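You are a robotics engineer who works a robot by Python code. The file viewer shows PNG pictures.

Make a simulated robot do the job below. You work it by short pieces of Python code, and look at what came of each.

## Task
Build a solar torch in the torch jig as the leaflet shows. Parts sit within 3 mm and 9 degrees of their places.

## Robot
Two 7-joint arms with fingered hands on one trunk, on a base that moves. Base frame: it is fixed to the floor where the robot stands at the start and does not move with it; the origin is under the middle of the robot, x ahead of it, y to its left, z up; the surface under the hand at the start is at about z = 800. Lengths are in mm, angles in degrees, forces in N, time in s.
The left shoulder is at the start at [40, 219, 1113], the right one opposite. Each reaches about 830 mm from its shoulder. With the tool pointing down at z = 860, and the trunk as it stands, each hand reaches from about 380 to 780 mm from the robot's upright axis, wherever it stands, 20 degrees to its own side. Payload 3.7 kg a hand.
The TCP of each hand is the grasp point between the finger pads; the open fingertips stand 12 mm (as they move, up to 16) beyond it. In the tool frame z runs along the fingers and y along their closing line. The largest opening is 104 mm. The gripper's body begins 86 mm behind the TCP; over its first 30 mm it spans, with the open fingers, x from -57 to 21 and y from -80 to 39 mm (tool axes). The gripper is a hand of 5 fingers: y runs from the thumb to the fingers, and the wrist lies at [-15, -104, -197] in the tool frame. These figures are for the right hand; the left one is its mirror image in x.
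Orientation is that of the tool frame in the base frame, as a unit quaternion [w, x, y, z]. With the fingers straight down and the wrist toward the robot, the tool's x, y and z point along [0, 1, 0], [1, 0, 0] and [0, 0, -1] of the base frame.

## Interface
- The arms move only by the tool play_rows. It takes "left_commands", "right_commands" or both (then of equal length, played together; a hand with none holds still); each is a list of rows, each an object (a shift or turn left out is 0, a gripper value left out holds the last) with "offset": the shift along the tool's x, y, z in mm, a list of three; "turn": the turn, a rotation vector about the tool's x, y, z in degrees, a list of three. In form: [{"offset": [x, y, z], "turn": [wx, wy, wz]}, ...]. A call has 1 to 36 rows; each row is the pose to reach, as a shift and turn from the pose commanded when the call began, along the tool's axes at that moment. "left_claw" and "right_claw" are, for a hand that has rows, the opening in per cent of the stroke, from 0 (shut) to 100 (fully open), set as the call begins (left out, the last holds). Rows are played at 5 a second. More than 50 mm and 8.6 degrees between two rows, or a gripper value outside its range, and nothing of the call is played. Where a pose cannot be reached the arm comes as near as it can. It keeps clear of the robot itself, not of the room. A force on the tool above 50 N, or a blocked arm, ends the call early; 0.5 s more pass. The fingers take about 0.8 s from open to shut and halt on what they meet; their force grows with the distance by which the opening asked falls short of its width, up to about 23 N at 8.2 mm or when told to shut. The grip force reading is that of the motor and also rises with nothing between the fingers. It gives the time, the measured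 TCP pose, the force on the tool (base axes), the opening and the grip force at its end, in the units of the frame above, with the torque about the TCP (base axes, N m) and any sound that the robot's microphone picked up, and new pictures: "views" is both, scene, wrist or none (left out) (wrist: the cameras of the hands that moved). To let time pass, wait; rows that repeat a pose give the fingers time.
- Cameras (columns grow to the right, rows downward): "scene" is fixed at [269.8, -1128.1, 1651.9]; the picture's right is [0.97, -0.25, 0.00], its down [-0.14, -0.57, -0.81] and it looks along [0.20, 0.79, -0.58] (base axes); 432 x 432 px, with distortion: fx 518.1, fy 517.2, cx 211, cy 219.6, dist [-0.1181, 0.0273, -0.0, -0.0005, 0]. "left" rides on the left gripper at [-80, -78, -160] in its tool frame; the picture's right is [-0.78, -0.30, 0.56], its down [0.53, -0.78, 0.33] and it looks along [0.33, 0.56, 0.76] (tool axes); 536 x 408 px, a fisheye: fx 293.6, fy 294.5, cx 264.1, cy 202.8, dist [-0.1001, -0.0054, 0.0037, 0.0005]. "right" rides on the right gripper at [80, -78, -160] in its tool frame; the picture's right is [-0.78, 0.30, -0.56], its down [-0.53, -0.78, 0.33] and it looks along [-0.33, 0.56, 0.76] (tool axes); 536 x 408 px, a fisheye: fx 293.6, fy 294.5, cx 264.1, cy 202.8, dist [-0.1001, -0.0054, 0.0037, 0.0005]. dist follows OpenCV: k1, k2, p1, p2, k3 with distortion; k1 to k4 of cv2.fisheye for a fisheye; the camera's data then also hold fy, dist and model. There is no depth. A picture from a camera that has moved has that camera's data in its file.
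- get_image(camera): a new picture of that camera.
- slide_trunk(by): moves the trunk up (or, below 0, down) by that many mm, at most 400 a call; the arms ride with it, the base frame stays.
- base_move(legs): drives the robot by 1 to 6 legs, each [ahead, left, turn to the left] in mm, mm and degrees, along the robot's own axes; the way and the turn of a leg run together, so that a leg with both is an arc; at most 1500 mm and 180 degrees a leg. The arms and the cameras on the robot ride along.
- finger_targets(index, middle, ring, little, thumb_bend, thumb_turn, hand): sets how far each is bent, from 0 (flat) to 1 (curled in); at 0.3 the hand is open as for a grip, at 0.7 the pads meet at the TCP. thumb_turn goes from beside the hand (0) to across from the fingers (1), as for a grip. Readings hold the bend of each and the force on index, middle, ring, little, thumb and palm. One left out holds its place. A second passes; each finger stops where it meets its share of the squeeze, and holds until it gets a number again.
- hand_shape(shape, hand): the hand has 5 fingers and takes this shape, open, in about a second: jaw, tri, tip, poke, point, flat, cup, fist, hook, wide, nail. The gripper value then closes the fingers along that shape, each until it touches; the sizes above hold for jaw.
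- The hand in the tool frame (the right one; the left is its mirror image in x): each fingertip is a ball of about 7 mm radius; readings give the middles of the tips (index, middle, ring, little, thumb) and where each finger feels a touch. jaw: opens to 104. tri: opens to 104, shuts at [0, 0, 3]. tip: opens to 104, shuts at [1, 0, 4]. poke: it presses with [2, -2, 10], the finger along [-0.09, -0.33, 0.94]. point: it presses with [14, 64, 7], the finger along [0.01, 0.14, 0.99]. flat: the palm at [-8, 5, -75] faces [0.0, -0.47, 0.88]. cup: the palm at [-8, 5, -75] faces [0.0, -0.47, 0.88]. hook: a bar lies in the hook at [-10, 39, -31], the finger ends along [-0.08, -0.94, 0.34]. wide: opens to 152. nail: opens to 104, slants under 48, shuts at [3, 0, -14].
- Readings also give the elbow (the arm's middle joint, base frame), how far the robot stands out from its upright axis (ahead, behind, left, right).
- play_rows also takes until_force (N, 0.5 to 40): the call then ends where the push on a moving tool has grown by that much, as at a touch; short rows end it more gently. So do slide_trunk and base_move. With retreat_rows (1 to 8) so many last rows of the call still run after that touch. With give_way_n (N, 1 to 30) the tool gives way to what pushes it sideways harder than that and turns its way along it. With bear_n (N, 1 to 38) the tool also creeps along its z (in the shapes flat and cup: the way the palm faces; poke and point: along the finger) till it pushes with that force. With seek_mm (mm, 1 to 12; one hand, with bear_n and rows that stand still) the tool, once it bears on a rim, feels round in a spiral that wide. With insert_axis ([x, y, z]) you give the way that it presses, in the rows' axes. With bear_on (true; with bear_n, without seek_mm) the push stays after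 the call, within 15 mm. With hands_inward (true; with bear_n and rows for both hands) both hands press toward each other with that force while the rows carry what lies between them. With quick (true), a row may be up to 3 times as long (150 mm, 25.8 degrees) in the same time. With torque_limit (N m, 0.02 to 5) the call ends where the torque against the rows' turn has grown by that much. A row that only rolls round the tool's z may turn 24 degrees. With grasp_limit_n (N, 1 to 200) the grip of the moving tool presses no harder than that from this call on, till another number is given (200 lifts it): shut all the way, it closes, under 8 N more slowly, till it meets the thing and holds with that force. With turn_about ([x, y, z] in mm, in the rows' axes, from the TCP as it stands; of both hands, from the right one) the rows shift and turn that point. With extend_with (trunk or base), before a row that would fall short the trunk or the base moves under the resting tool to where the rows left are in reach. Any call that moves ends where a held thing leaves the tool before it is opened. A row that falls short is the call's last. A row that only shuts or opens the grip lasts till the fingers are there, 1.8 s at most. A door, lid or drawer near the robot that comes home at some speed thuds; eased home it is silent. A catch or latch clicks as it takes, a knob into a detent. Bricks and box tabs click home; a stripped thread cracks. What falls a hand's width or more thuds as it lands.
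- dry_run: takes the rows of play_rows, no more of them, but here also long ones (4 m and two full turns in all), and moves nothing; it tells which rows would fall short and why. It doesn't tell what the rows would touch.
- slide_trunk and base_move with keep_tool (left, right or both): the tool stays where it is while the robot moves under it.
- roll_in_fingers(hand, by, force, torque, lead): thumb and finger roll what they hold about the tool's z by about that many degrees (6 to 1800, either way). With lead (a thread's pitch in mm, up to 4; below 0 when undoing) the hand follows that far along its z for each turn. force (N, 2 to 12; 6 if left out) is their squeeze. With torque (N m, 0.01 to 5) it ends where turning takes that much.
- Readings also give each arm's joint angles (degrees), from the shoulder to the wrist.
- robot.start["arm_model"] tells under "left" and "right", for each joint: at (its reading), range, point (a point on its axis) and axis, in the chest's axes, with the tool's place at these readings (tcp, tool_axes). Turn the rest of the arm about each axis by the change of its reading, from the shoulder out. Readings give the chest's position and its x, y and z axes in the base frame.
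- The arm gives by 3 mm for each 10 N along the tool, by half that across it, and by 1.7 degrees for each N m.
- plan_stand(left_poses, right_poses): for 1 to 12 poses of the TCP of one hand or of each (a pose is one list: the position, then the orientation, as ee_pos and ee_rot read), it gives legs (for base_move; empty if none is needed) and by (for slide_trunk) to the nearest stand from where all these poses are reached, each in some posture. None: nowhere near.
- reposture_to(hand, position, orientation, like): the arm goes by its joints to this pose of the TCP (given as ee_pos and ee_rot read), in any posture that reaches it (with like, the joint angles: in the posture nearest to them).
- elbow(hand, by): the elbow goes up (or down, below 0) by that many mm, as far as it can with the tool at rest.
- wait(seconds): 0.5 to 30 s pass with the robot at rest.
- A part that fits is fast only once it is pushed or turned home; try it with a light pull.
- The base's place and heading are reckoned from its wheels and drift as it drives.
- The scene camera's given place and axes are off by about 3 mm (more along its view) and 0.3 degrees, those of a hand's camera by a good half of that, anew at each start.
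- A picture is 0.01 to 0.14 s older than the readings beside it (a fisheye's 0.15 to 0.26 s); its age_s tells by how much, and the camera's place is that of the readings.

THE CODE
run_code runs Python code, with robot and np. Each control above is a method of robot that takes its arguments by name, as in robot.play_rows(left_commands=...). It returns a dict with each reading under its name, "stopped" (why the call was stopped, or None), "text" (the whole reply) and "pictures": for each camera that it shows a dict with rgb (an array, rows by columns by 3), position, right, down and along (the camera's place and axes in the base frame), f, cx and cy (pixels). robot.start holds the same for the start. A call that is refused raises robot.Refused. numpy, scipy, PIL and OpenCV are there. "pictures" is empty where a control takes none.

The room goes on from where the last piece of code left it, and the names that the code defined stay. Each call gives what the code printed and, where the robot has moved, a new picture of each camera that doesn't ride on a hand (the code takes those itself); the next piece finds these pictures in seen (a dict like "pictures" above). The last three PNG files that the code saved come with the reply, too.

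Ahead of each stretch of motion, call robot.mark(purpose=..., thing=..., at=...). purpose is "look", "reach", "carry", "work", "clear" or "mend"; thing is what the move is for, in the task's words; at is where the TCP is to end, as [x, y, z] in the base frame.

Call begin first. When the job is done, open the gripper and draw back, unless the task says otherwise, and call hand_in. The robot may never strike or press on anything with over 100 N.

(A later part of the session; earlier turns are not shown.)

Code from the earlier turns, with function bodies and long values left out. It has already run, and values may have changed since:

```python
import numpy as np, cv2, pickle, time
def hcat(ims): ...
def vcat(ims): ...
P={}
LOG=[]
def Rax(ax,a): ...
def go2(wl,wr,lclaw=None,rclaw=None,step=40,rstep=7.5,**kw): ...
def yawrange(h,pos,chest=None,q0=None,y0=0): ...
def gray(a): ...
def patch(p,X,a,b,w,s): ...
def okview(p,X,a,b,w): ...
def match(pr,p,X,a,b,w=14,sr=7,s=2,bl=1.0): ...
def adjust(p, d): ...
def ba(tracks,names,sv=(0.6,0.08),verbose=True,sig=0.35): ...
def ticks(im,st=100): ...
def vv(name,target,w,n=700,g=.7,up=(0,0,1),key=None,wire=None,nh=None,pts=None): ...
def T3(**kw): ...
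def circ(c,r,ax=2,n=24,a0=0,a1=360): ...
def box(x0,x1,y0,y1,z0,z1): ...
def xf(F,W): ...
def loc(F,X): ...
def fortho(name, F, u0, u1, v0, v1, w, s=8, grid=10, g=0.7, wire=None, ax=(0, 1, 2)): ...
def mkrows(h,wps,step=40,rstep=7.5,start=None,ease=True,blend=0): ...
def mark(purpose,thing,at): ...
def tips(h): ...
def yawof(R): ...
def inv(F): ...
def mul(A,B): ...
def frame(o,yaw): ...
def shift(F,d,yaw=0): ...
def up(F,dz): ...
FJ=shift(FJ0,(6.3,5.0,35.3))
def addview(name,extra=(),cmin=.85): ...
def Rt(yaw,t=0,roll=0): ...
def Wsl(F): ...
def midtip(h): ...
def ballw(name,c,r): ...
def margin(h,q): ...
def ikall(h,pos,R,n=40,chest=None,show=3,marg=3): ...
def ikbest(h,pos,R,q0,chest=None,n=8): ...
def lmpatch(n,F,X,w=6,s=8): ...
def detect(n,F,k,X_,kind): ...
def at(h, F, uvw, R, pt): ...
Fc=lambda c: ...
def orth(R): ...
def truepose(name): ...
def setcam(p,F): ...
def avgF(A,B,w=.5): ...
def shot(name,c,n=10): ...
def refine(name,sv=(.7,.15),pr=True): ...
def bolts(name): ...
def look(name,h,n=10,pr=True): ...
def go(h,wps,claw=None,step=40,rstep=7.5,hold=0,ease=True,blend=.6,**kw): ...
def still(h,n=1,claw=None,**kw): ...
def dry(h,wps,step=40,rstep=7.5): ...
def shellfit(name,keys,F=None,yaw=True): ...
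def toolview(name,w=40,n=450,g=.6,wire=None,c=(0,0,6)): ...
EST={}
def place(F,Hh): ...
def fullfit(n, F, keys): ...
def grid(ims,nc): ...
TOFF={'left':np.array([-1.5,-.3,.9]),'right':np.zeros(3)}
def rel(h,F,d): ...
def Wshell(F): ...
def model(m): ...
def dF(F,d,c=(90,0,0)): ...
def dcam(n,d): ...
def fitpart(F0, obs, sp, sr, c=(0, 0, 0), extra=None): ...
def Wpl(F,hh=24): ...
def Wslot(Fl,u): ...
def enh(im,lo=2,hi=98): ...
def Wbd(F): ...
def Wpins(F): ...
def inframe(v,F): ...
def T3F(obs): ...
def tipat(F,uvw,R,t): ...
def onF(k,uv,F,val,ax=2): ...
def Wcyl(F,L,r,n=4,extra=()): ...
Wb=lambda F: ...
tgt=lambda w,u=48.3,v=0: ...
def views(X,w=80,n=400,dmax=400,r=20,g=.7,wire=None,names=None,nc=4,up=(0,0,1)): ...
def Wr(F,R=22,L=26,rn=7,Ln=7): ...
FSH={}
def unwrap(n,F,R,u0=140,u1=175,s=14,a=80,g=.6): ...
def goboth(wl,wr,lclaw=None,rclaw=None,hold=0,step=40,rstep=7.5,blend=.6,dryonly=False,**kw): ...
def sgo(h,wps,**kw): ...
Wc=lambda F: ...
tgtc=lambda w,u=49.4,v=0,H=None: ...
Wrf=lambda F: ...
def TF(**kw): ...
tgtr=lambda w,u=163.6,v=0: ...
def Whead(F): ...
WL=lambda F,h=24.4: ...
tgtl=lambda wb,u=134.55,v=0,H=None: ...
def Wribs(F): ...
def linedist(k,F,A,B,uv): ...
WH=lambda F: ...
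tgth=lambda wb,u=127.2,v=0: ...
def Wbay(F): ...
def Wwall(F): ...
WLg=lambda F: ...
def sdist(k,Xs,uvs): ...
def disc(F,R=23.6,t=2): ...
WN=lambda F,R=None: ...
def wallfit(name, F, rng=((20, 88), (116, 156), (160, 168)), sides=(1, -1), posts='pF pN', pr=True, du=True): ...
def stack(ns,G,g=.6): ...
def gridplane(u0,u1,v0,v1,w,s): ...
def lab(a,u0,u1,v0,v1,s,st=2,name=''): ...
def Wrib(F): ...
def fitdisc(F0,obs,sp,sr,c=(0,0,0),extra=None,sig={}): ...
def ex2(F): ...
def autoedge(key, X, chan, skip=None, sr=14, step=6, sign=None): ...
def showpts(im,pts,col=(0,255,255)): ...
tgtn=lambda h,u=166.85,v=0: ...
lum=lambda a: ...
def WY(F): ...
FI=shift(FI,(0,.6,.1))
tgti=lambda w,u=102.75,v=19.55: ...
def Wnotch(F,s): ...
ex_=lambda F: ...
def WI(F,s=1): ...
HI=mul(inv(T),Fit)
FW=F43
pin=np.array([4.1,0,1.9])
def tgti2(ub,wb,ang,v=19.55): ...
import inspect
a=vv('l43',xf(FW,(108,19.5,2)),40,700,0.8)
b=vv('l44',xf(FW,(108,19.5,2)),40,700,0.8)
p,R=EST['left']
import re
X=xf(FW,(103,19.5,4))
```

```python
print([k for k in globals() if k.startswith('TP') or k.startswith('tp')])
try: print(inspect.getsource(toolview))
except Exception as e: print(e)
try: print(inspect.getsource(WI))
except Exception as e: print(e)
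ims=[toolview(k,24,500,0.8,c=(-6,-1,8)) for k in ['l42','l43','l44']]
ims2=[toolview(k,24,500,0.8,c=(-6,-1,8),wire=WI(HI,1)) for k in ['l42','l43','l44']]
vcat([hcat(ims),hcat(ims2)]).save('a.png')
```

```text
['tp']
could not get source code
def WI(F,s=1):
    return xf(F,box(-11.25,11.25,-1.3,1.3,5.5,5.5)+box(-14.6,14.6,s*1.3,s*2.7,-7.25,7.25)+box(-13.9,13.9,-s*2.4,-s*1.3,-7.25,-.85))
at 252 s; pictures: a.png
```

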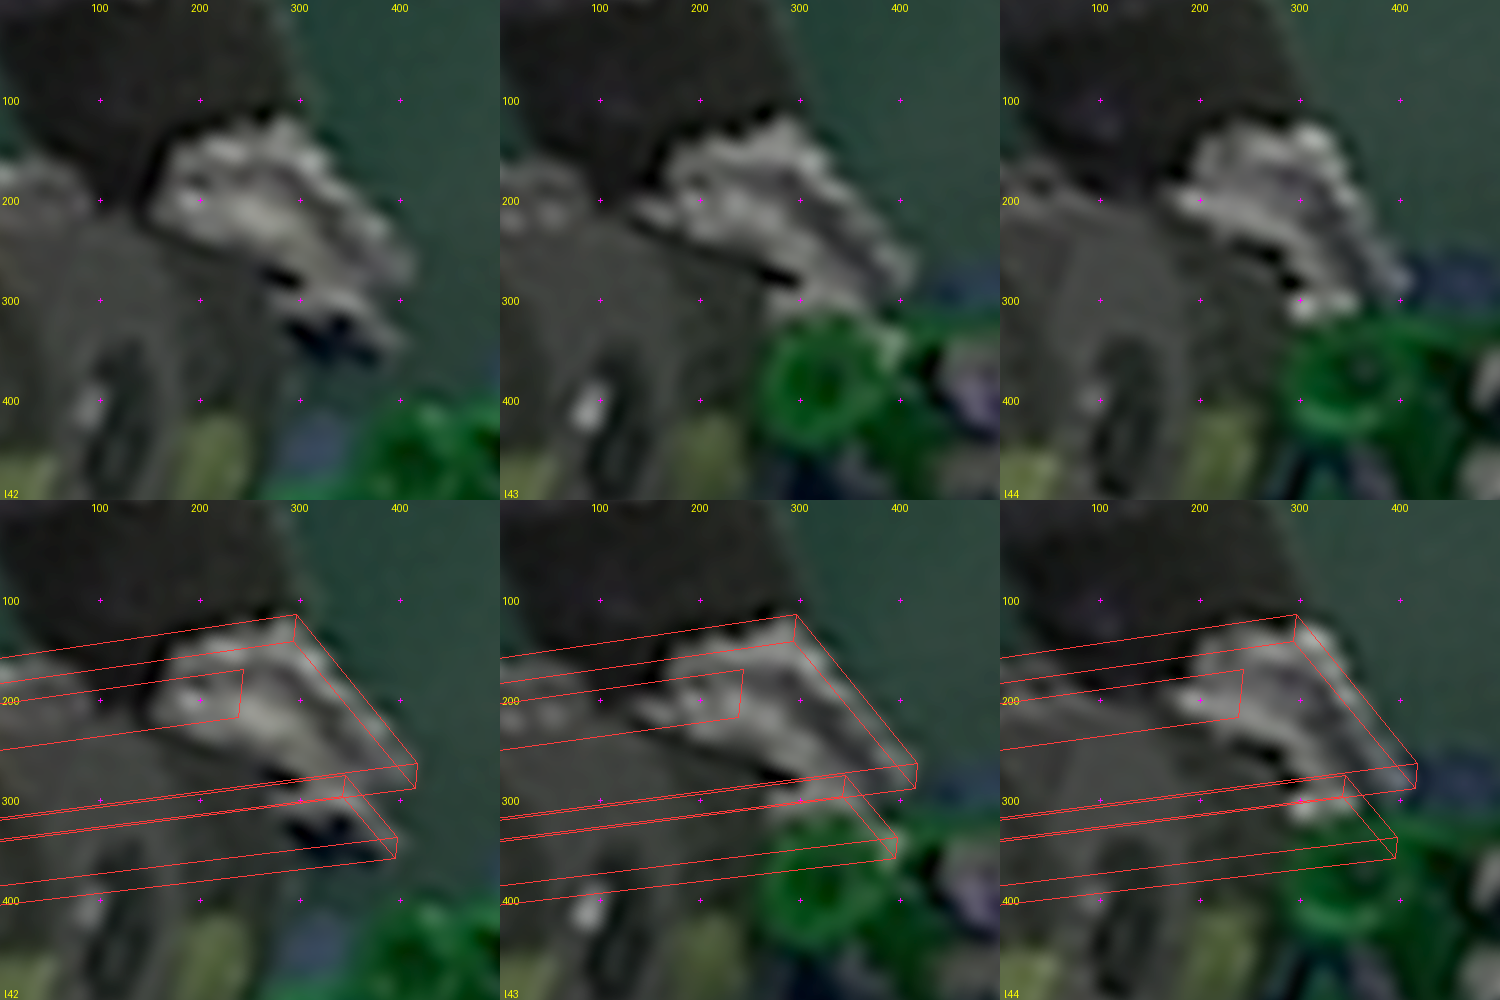

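```python
def rotin(H,ang,d=(0,0,0)):
    F=shift(H,pin); F=mul(F,(np.zeros(3),Rax((0,1,0),ang))); return shift(F,-pin+np.array(d,float))
ims=[toolview(k,30,750,0.9,c=(3,-1,4)) for k in ['l43','l44']]
ims2=[toolview('l43',30,750,0.9,c=(3,-1,4),wire=WI(HI,1)),toolview('l44',30,750,0.9,c=(3,-1,4),wire=WI(rotin(HI,8),1))]
vcat([hcat([enh(i,1,99.7) for i in ims]),hcat(ims2)]).save('a.png')
```

```text
at 252 s; pictures: a.png
```

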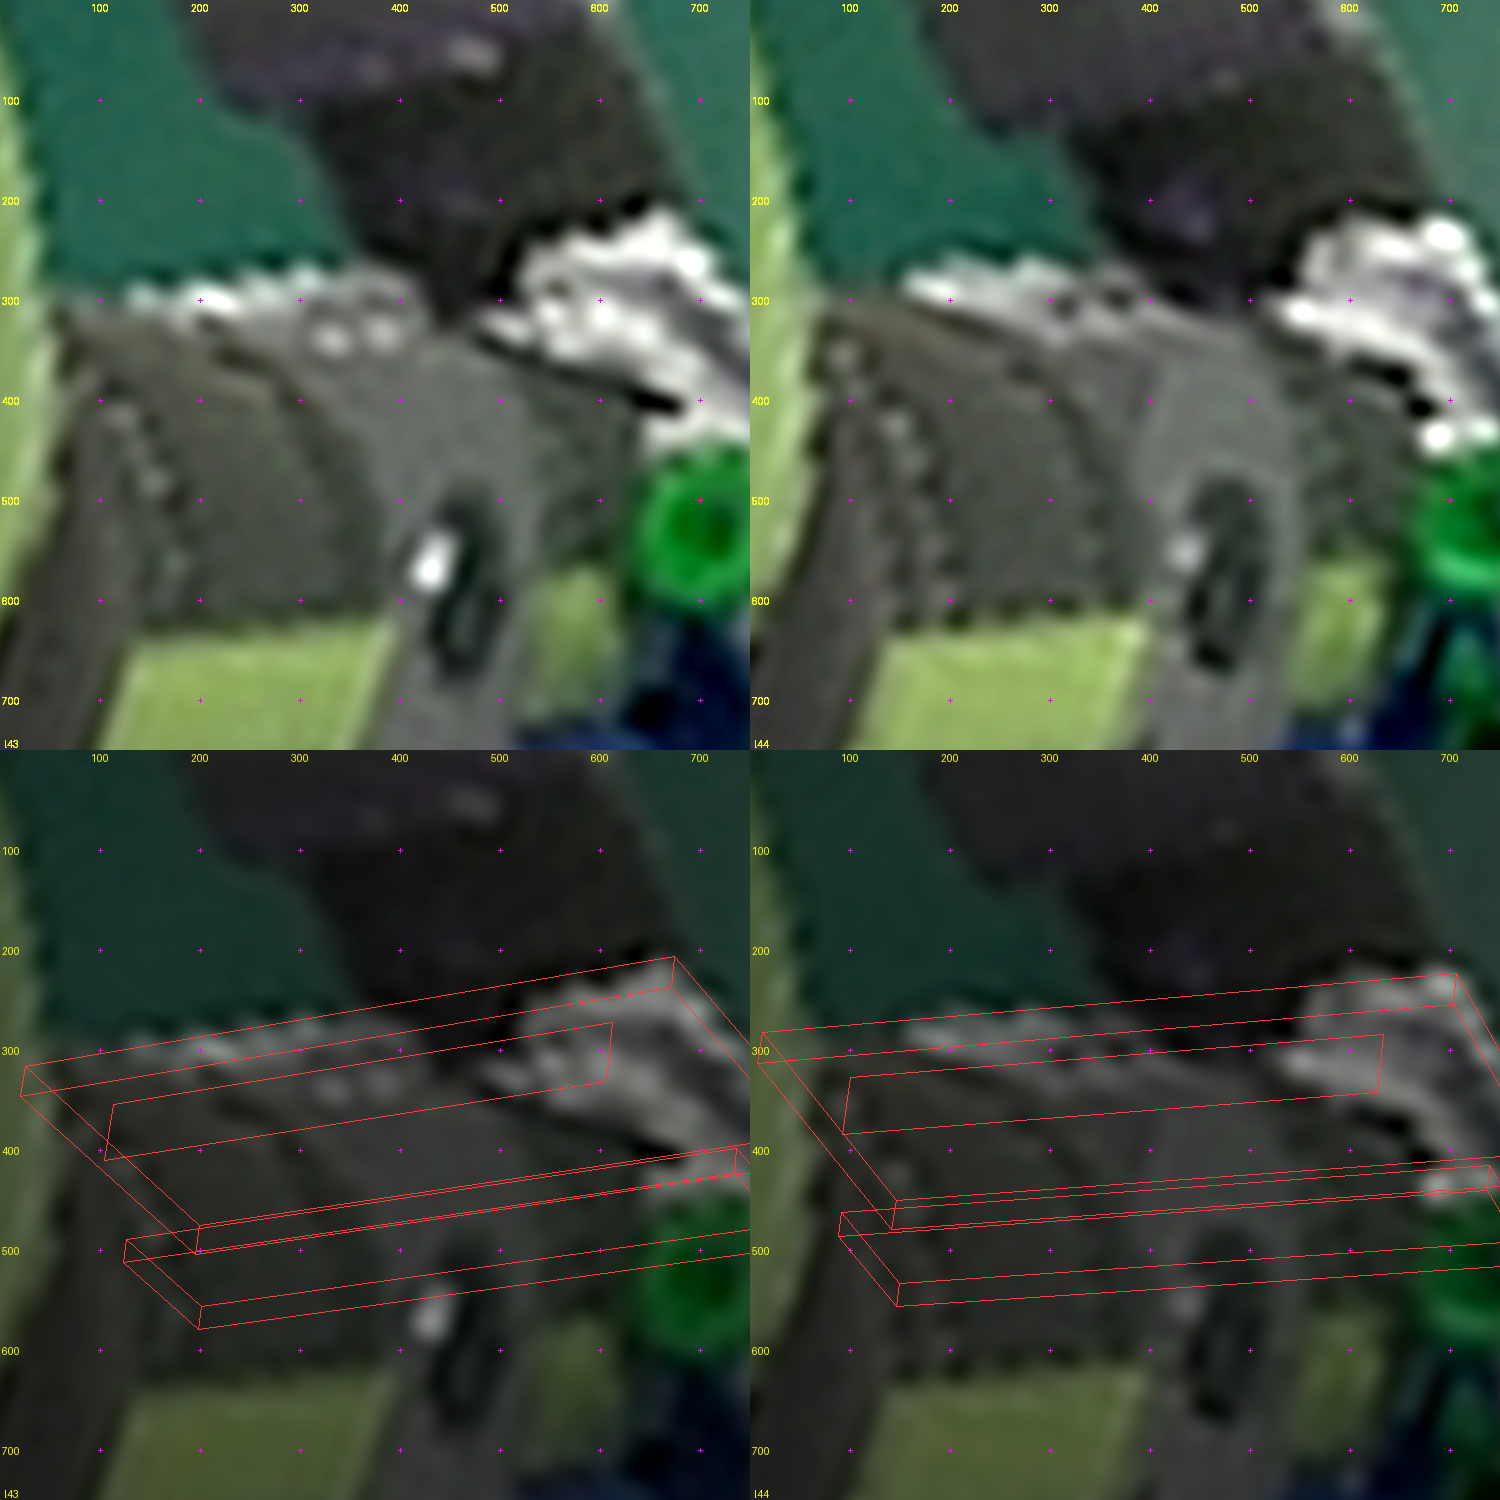

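```python
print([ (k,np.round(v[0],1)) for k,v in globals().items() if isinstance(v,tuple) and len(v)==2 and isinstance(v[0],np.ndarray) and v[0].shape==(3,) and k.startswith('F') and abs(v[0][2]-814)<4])
views(np.array([467,31,814.]),45,450,400,names=['l38','l39','l40','l41'],nc=4).save('a.png')
views(np.array([402,28,814.]),45,450,400,nc=4).save('b.png')
```

```text
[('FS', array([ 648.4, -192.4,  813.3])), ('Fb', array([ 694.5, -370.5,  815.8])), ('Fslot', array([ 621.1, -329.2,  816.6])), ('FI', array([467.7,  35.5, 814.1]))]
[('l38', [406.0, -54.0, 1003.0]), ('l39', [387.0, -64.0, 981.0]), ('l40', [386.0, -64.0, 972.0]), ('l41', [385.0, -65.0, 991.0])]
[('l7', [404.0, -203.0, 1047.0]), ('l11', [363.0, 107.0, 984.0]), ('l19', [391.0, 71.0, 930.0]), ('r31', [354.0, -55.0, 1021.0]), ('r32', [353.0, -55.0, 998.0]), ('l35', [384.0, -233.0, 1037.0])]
at 252 s; pictures: a.png, b.png
```

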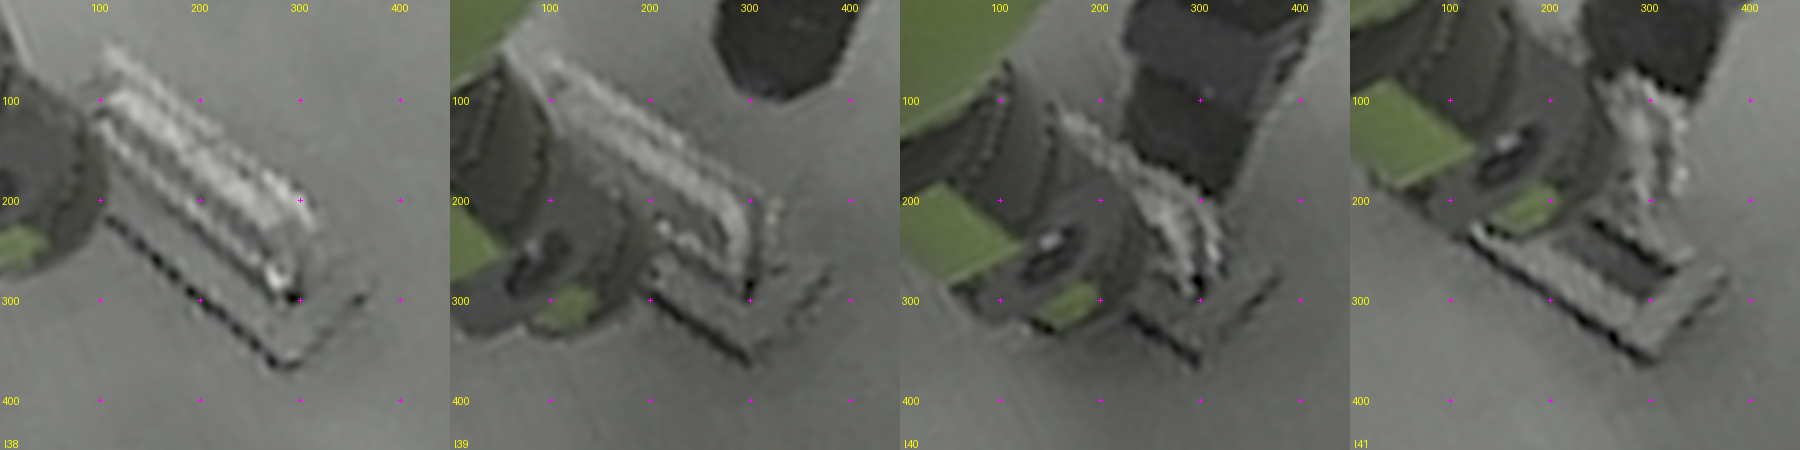

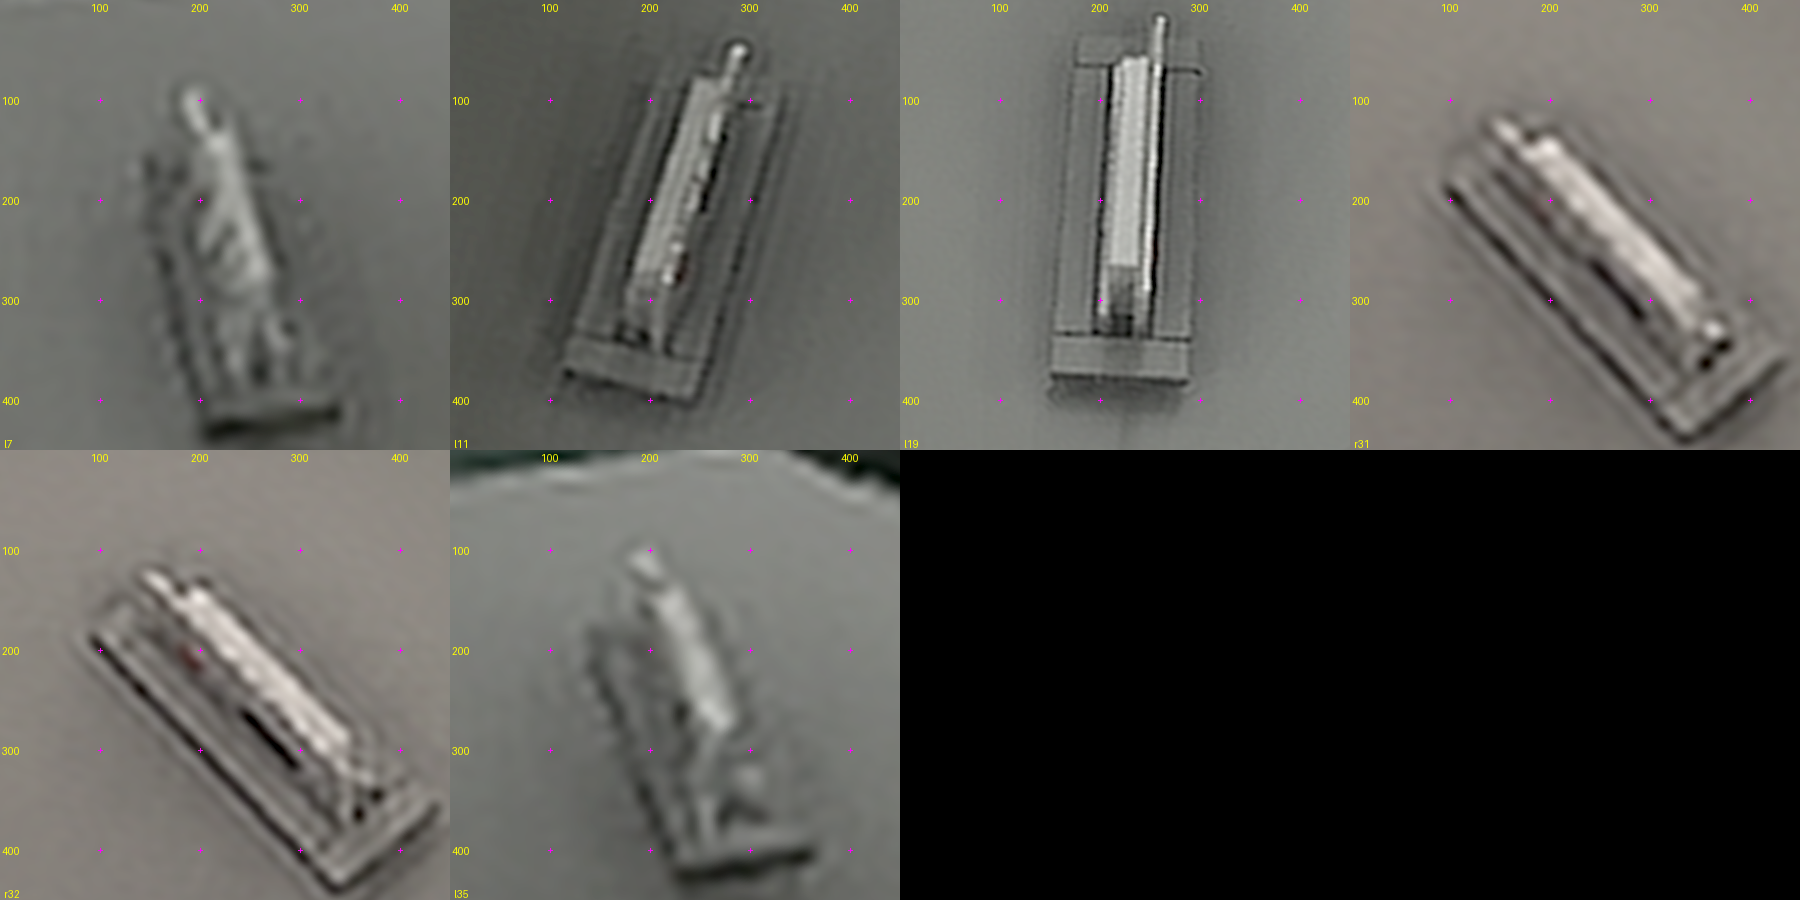

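```python
a=[vv(k,FI[0],40,600,0.9) for k in ['l38','l39','l40']]
b=[vv(k,FI[0],40,600,0.9,wire=WI(FI,1)) for k in ['l38','l39','l40']]
vcat([hcat([enh(i,1,99.8) for i in a]),hcat(b)]).save('a.png')
ims=[toolview(k,40,600,0.9,c=(3,-1,4)) for k in ['l40','l41','l42']]
hcat([enh(i,1,99.8) for i in ims]).save('b.png')
```

```text
at 252 s; pictures: a.png, b.png
```

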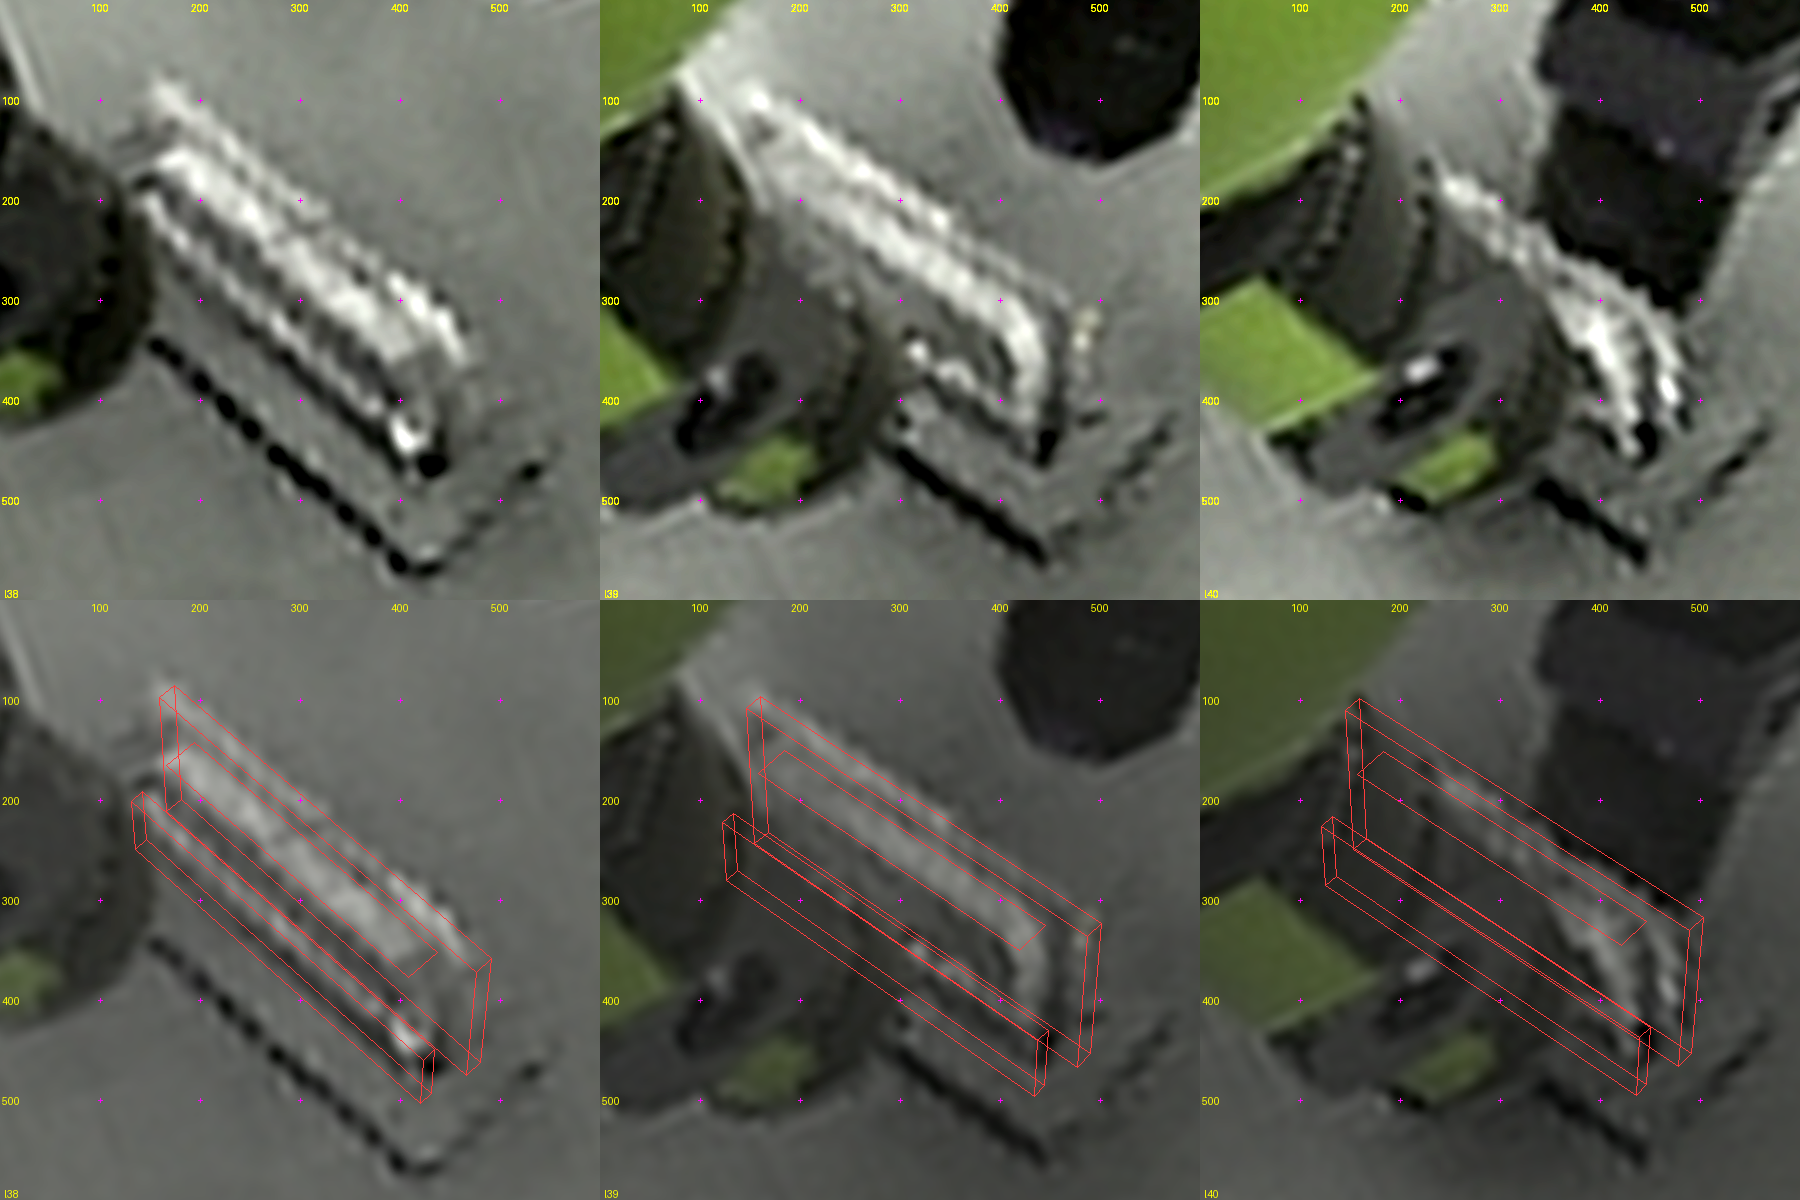

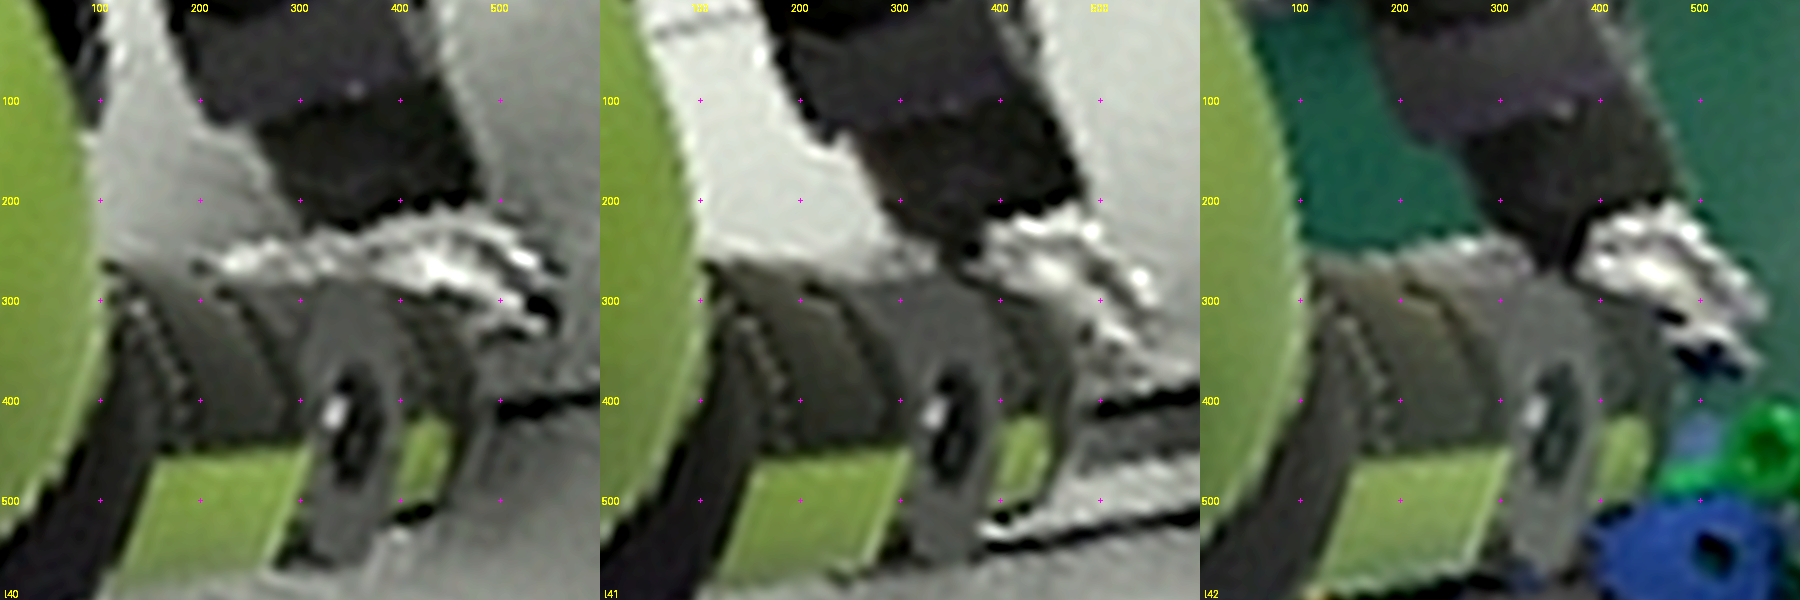

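```python
print(FSH.keys())
F75=FSH.get('r75')
print(loc(FJ,F75[0]) if F75 else None)
ims=[fortho('r75',F75,80,130,-28,28,w,14,5,0.7) for w in (0,8)]
hcat(ims).save('a.png')
views(xf(FW,(102,10,3)),60,450,300,nc=4).save('b.png')
```

```text
dict_keys(['r14', 'r15', 'r18', 'l28', 'l7', 'l5', 'r33', 'r28', 'r45', 'r58', 'r16', 'r17', 'l8', 'l9', 'l10', 'l6', 'l4', 'r26', 'l29', 'l30', 'l35', 'l36', 'r55', 'r56', 'r57', 'r75', 'l14b', 'r49', 'r68', 'r43'])
[-0.44  0.44 -1.72]
[('l4', [386.0, -236.0, 1026.0]), ('l5', [386.0, -229.0, 1003.0]), ('l7', [404.0, -203.0, 1047.0]), ('r7', [524.0, -98.0, 1022.0]), ('r11', [520.0, -93.0, 1001.0]), ('r14', [451.0, -233.0, 1052.0]), ('l14', [292.0, -123.0, 973.0]), ('l15', [283.0, -123.0, 948.0]), ('l21', [268.0, -45.0, 938.0]), ('l26', [278.0, -49.0, 988.0]), ('r22', [364.0, -66.0, 993.0]), ('r24', [379.0, -64.0, 981.0]), ('r26', [441.0, -147.0, 1046.0]), ('l28', [376.0, -199.0, 1026.0]), ('r43', [374.0, -142.0, 1021.0]), ('r44', [374.0, -143.0, 999.0]), ('r45', [447.0, -180.0, 1049.0]), ('r49', [525.0, -120.0, 1030.0]), ('r58', [451.0, -203.0, 1051.0])]
at 252 s; pictures: a.png, b.png
```

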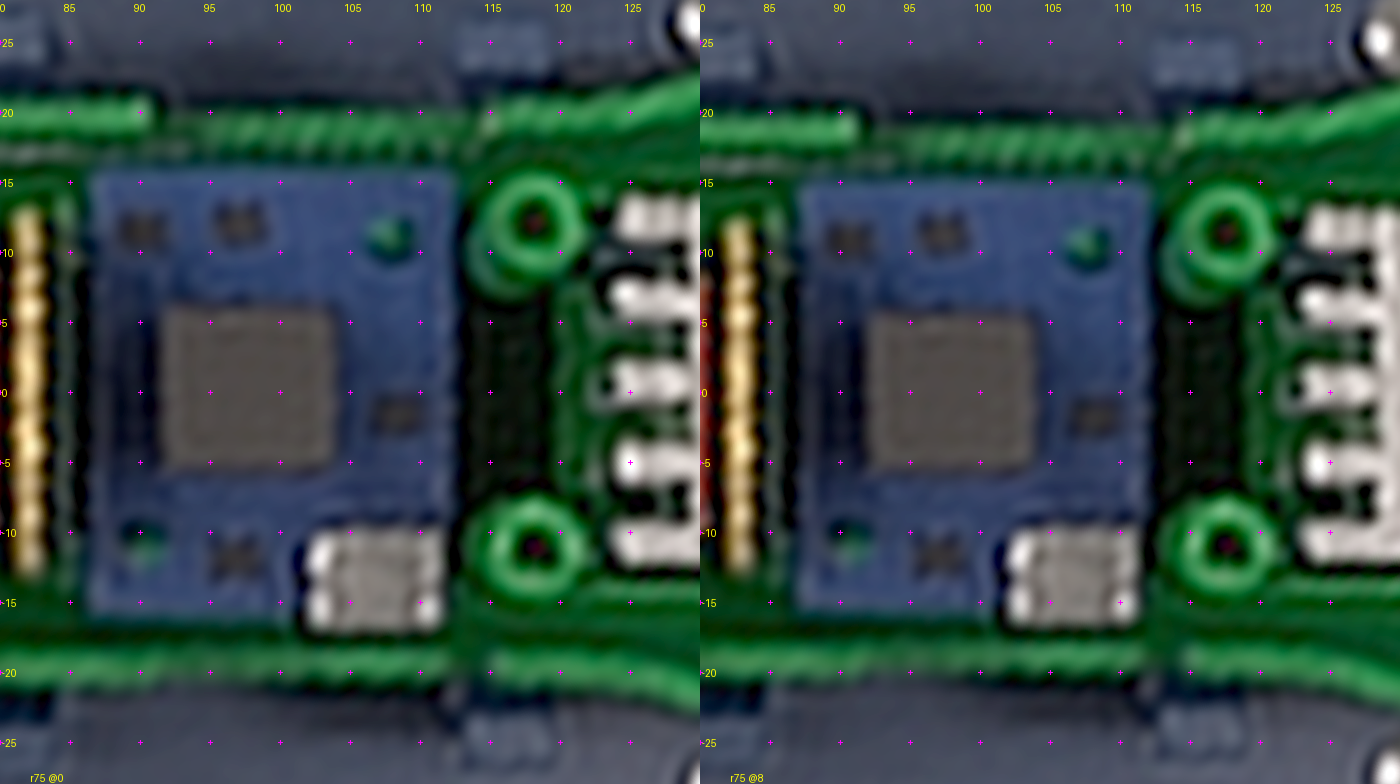

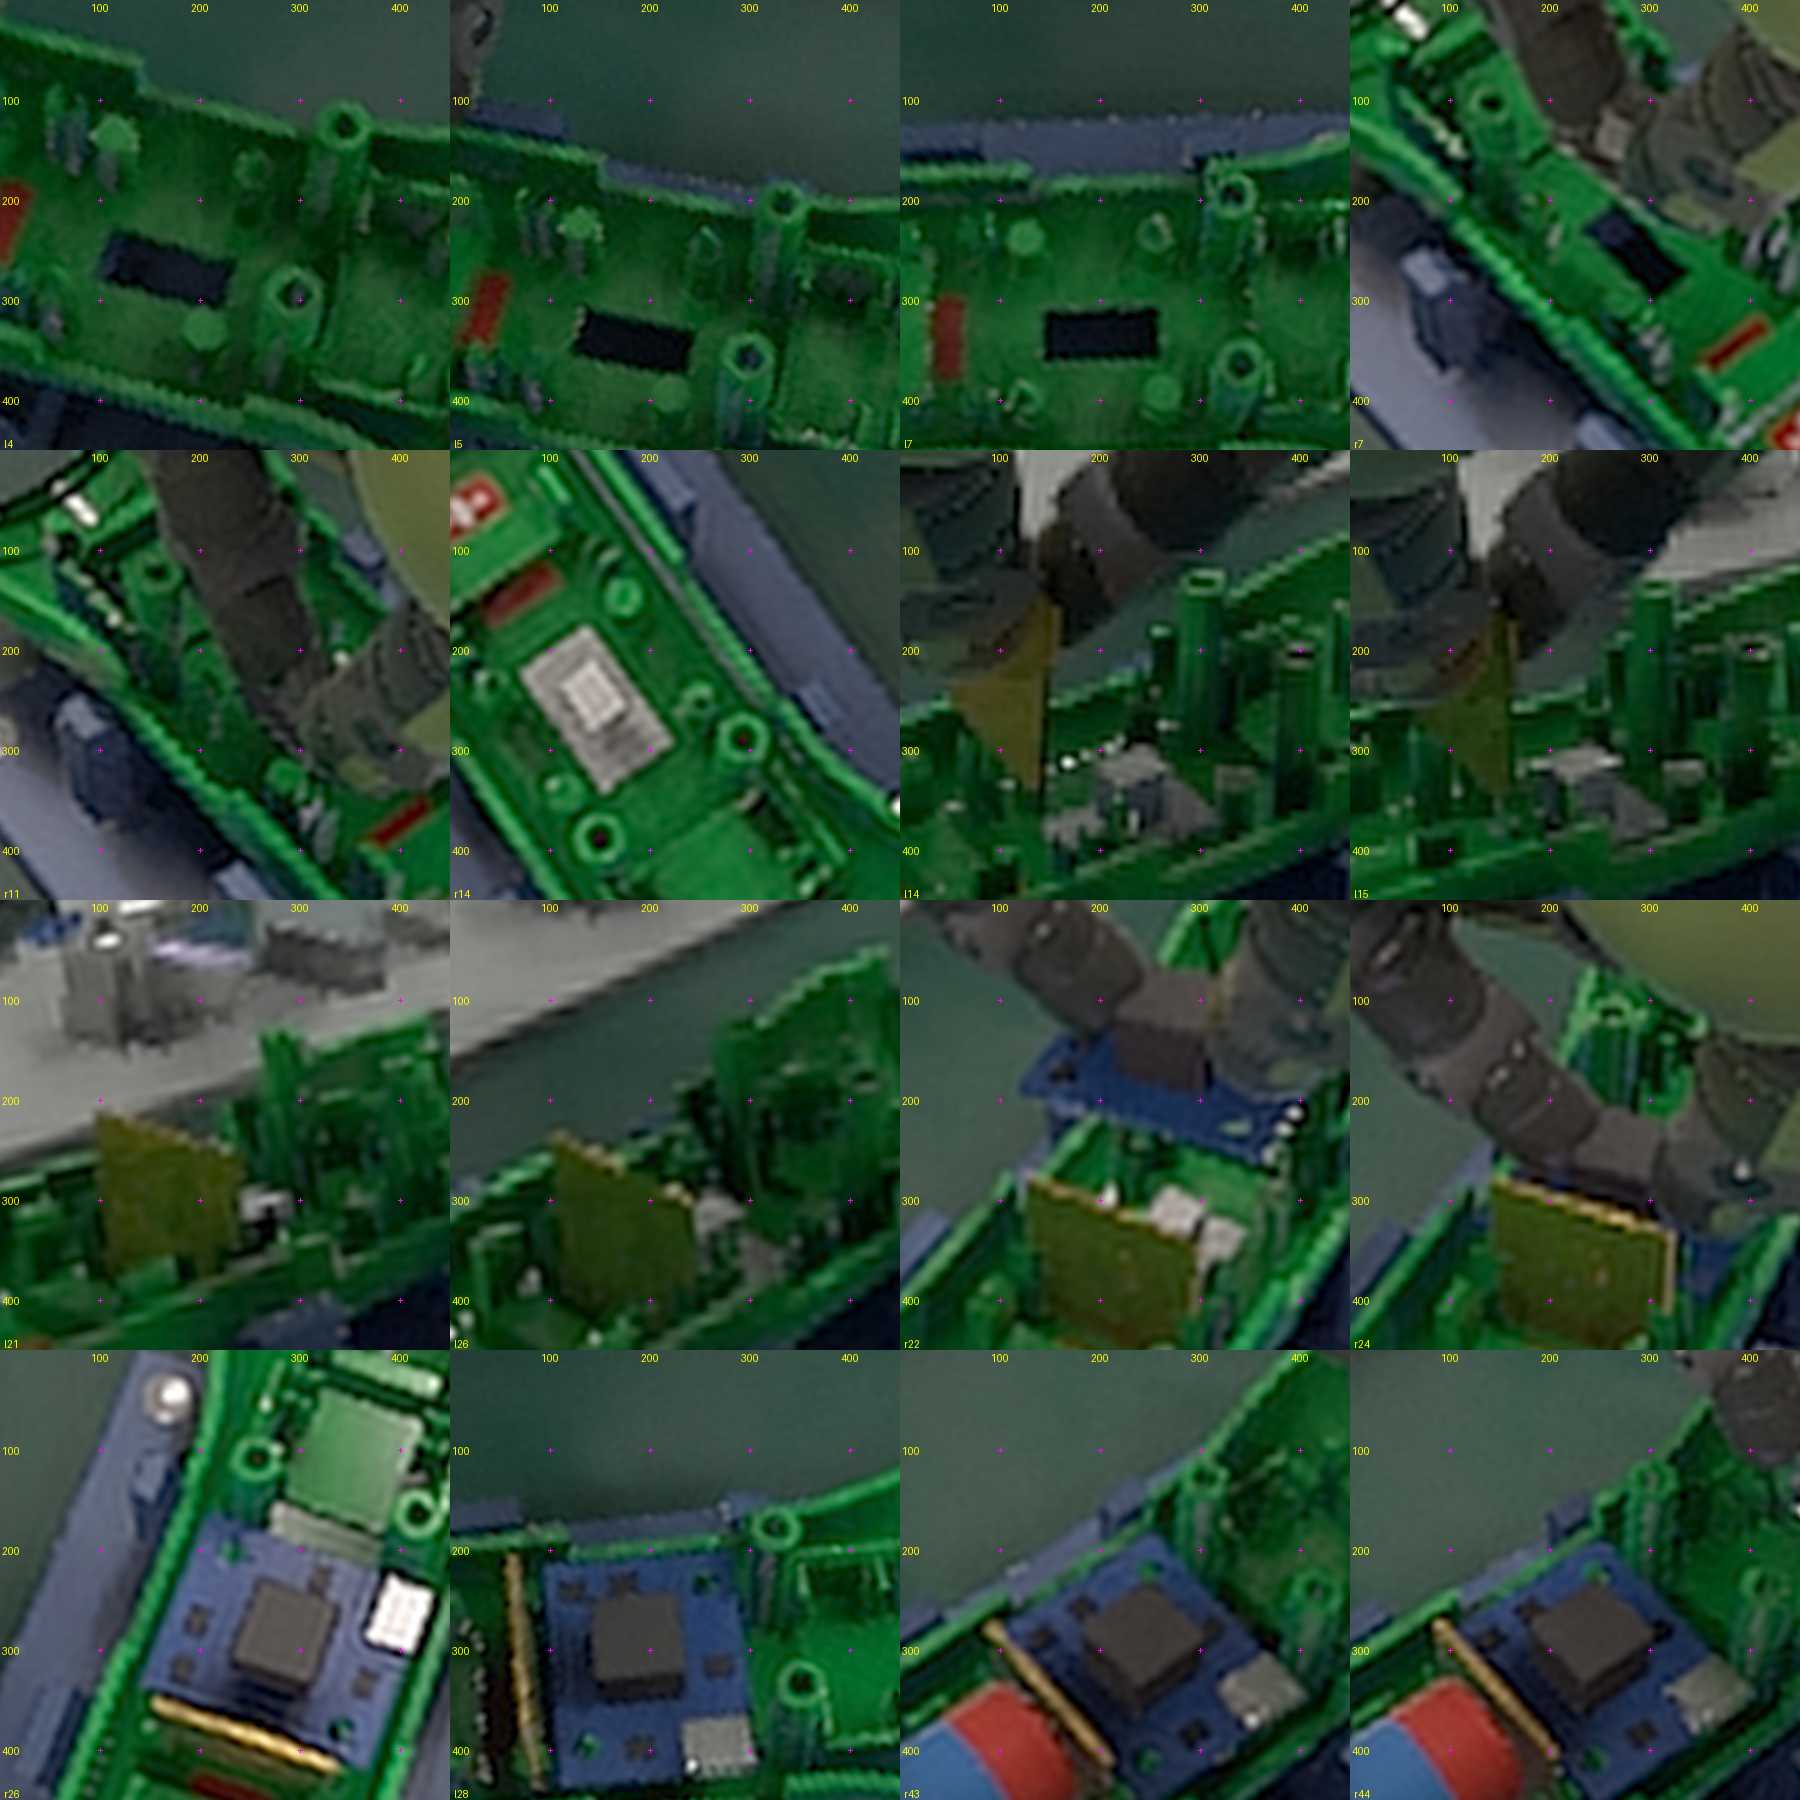

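```python
F44=wallfit('l44',FW,rng=((120,156),(160,168)),sides=(1,-1))
print('cam in shell',loc(F44,P['l44']['position']))
H2=rotin(HI,8.5)
Fi=mul(EST['left'],H2); print(loc(F44,Fi[0]), np.round(F44[1].T@Fi[1],3))
for nm,pt in dict(hb=(14.6,2,-7.25),ht=(14.6,2,7.25),tb=(-14.6,2,-7.25)).items(): print(nm,loc(F44,xf(Fi,pt)))
ims=[fortho('l44',F44,100,130,8,34,w,25,2,0.9) for w in (0,-1.5)]
hcat([enh(i,1,99.8) for i in ims]).save('a.png')
F43b=wallfit('l43',FW,rng=((120,156),(160,168)),sides=(1,-1))
X=xf(F44,(114,19.5,3))
hcat([vv('l44',X,24,800,0.9),vv('l44',X,24,800,0.9,wire=WI(Fi,1)+Wnotch(F44,1)+Wwall(F44))]).save('b.png')
```

```text
l44 27 shell [ 1.5  -1.08 -1.72] yaw -0.52 rms 0.14
cam in shell [163.33 -74.43 173.31]
[100.88  20.2    6.53] [[ 1.    0.   -0.03]
 [-0.    1.    0.  ]
 [ 0.03 -0.    1.  ]]
hb [115.66  22.16  -0.36]
ht [115.3   22.18  14.14]
tb [86.47 22.22 -1.09]
l43 26 shell [ 1.29 -0.25 -1.72] yaw -0.46 rms 0.12
at 252 s; pictures: a.png, b.png
```

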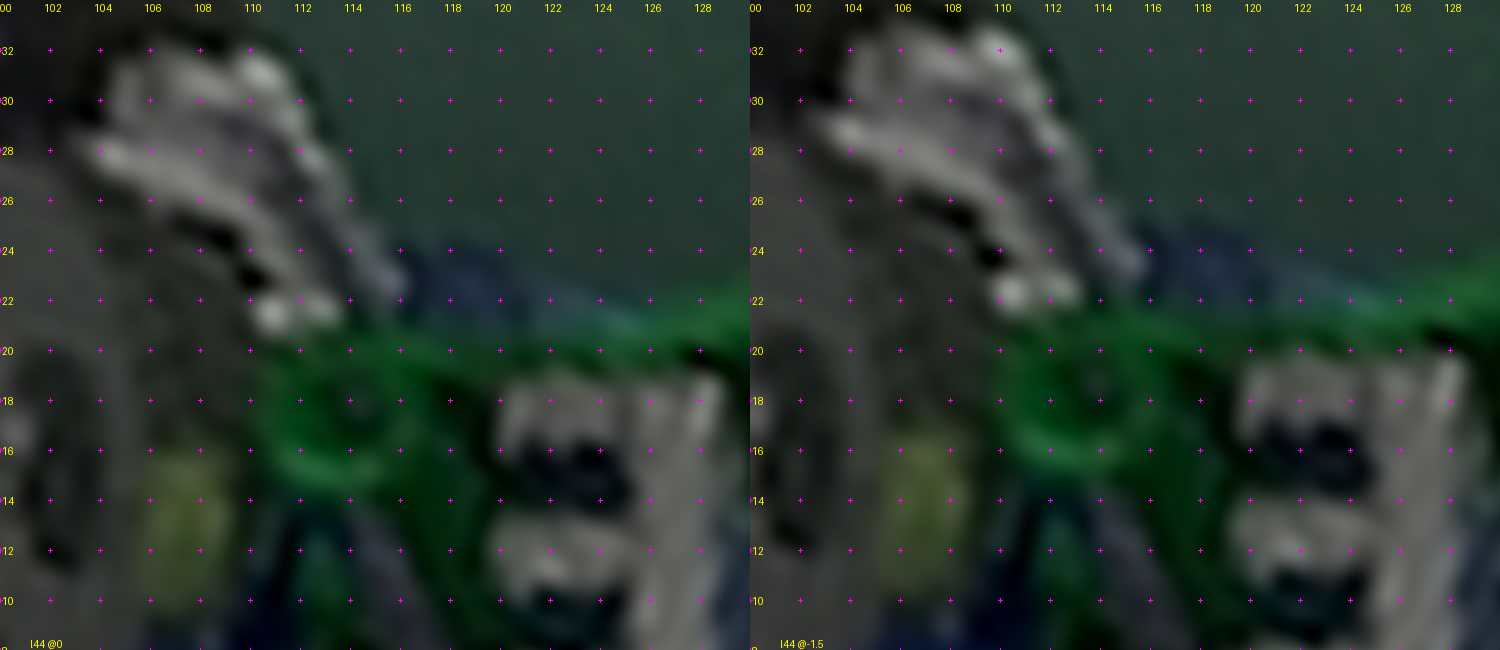

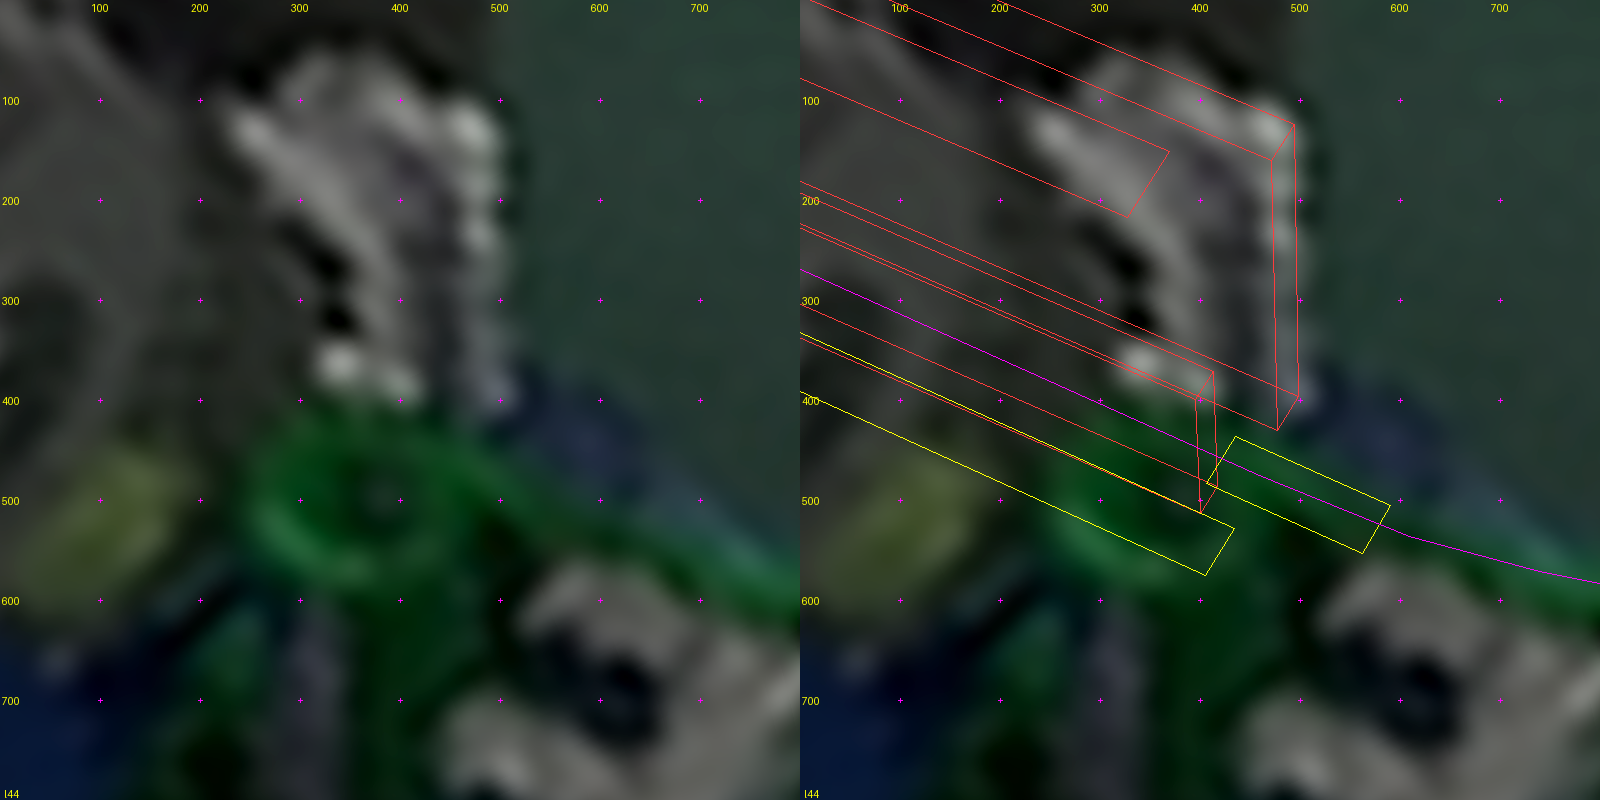

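```python
FW=F44; HI2=rotin(HI,8.5)
def tgti3(ub,wb,ang,v=19.45,lean=3,H=None,yaw=0):
    H=HI2 if H is None else H
    F=shift(FW,(ub,v+9.15*np.sin(np.radians(lean)),wb),yaw); F=mul(F,(np.zeros(3),Rax((0,1,0),-ang)@Rax((1,0,0),-lean))); return place(shift(F,-pin),H)
def rep(T,H=None):
    H=HI2 if H is None else H
    Fi=mul(T,H)
    print(' centre',loc(FW,Fi[0]),'tailfl',loc(FW,xf(Fi,(-14.6,0,-7.25))),'headfl',loc(FW,xf(Fi,(14.6,0,-7.25))),'tailcore',loc(FW,xf(Fi,(-11.25,0,-5.5))))
    print(' thumb',loc(FW,xf(T,np.array((-0.5,-8.8,2.5))+TOFF['left'])),'yaw %.1f'%yawof(T[1]))
rep(EST['left'])
a0=rel('left',FW,(-0.3,0.4,4))
a1=tgti3(104.4,16.5,18); a2=tgti3(104.6,12.3,18)
rep(a1); rep(a2)
r=dry('left',[(*a0,4),(*a1,4),(*a2,2)],40,7.5)
print(r['text'][:600])
```

```text
centre [100.88  20.2    6.53] tailfl [86.46 20.22 -1.09] headfl [115.66  20.16  -0.36] tailcore [89.77 20.21  0.74]
 thumb [105.67  12.46   8.96] yaw 13.7
 centre [101.09  19.83  13.43] tailfl [89.44 19.45  2.03] headfl [117.21  19.45  11.05] tailcore [92.08 19.54  4.73]
 thumb [104.88  12.23  17.5 ] yaw 14.8
 centre [101.29  19.83   9.23] tailfl [89.64 19.45 -2.17] headfl [117.41  19.45   6.85] tailcore [92.28 19.54  0.53]
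 thumb [105.08  12.23  13.3 ] yaw 14.8
7 rows: every row is in reach
left fingertips at the last pose, as now bent (base frame): [[486.0, -193.0, 855.0], [466.0, -162.0, 906.0], [458.0, -145.0, 905.0], [455.0, -133.0, 904.0], [471.0, -196.0, 856.0]]
every row is in reach
left fingertips at the last pose, as now bent (base frame): [[486.0, -193.0, 855.0], [466.0, -162.0, 906.0], [458.0, -145.0, 905.0], [455.0, -133.0, 904.0], [471.0, -196.0, 856.0]]
at 252 s; pictures: scene
```

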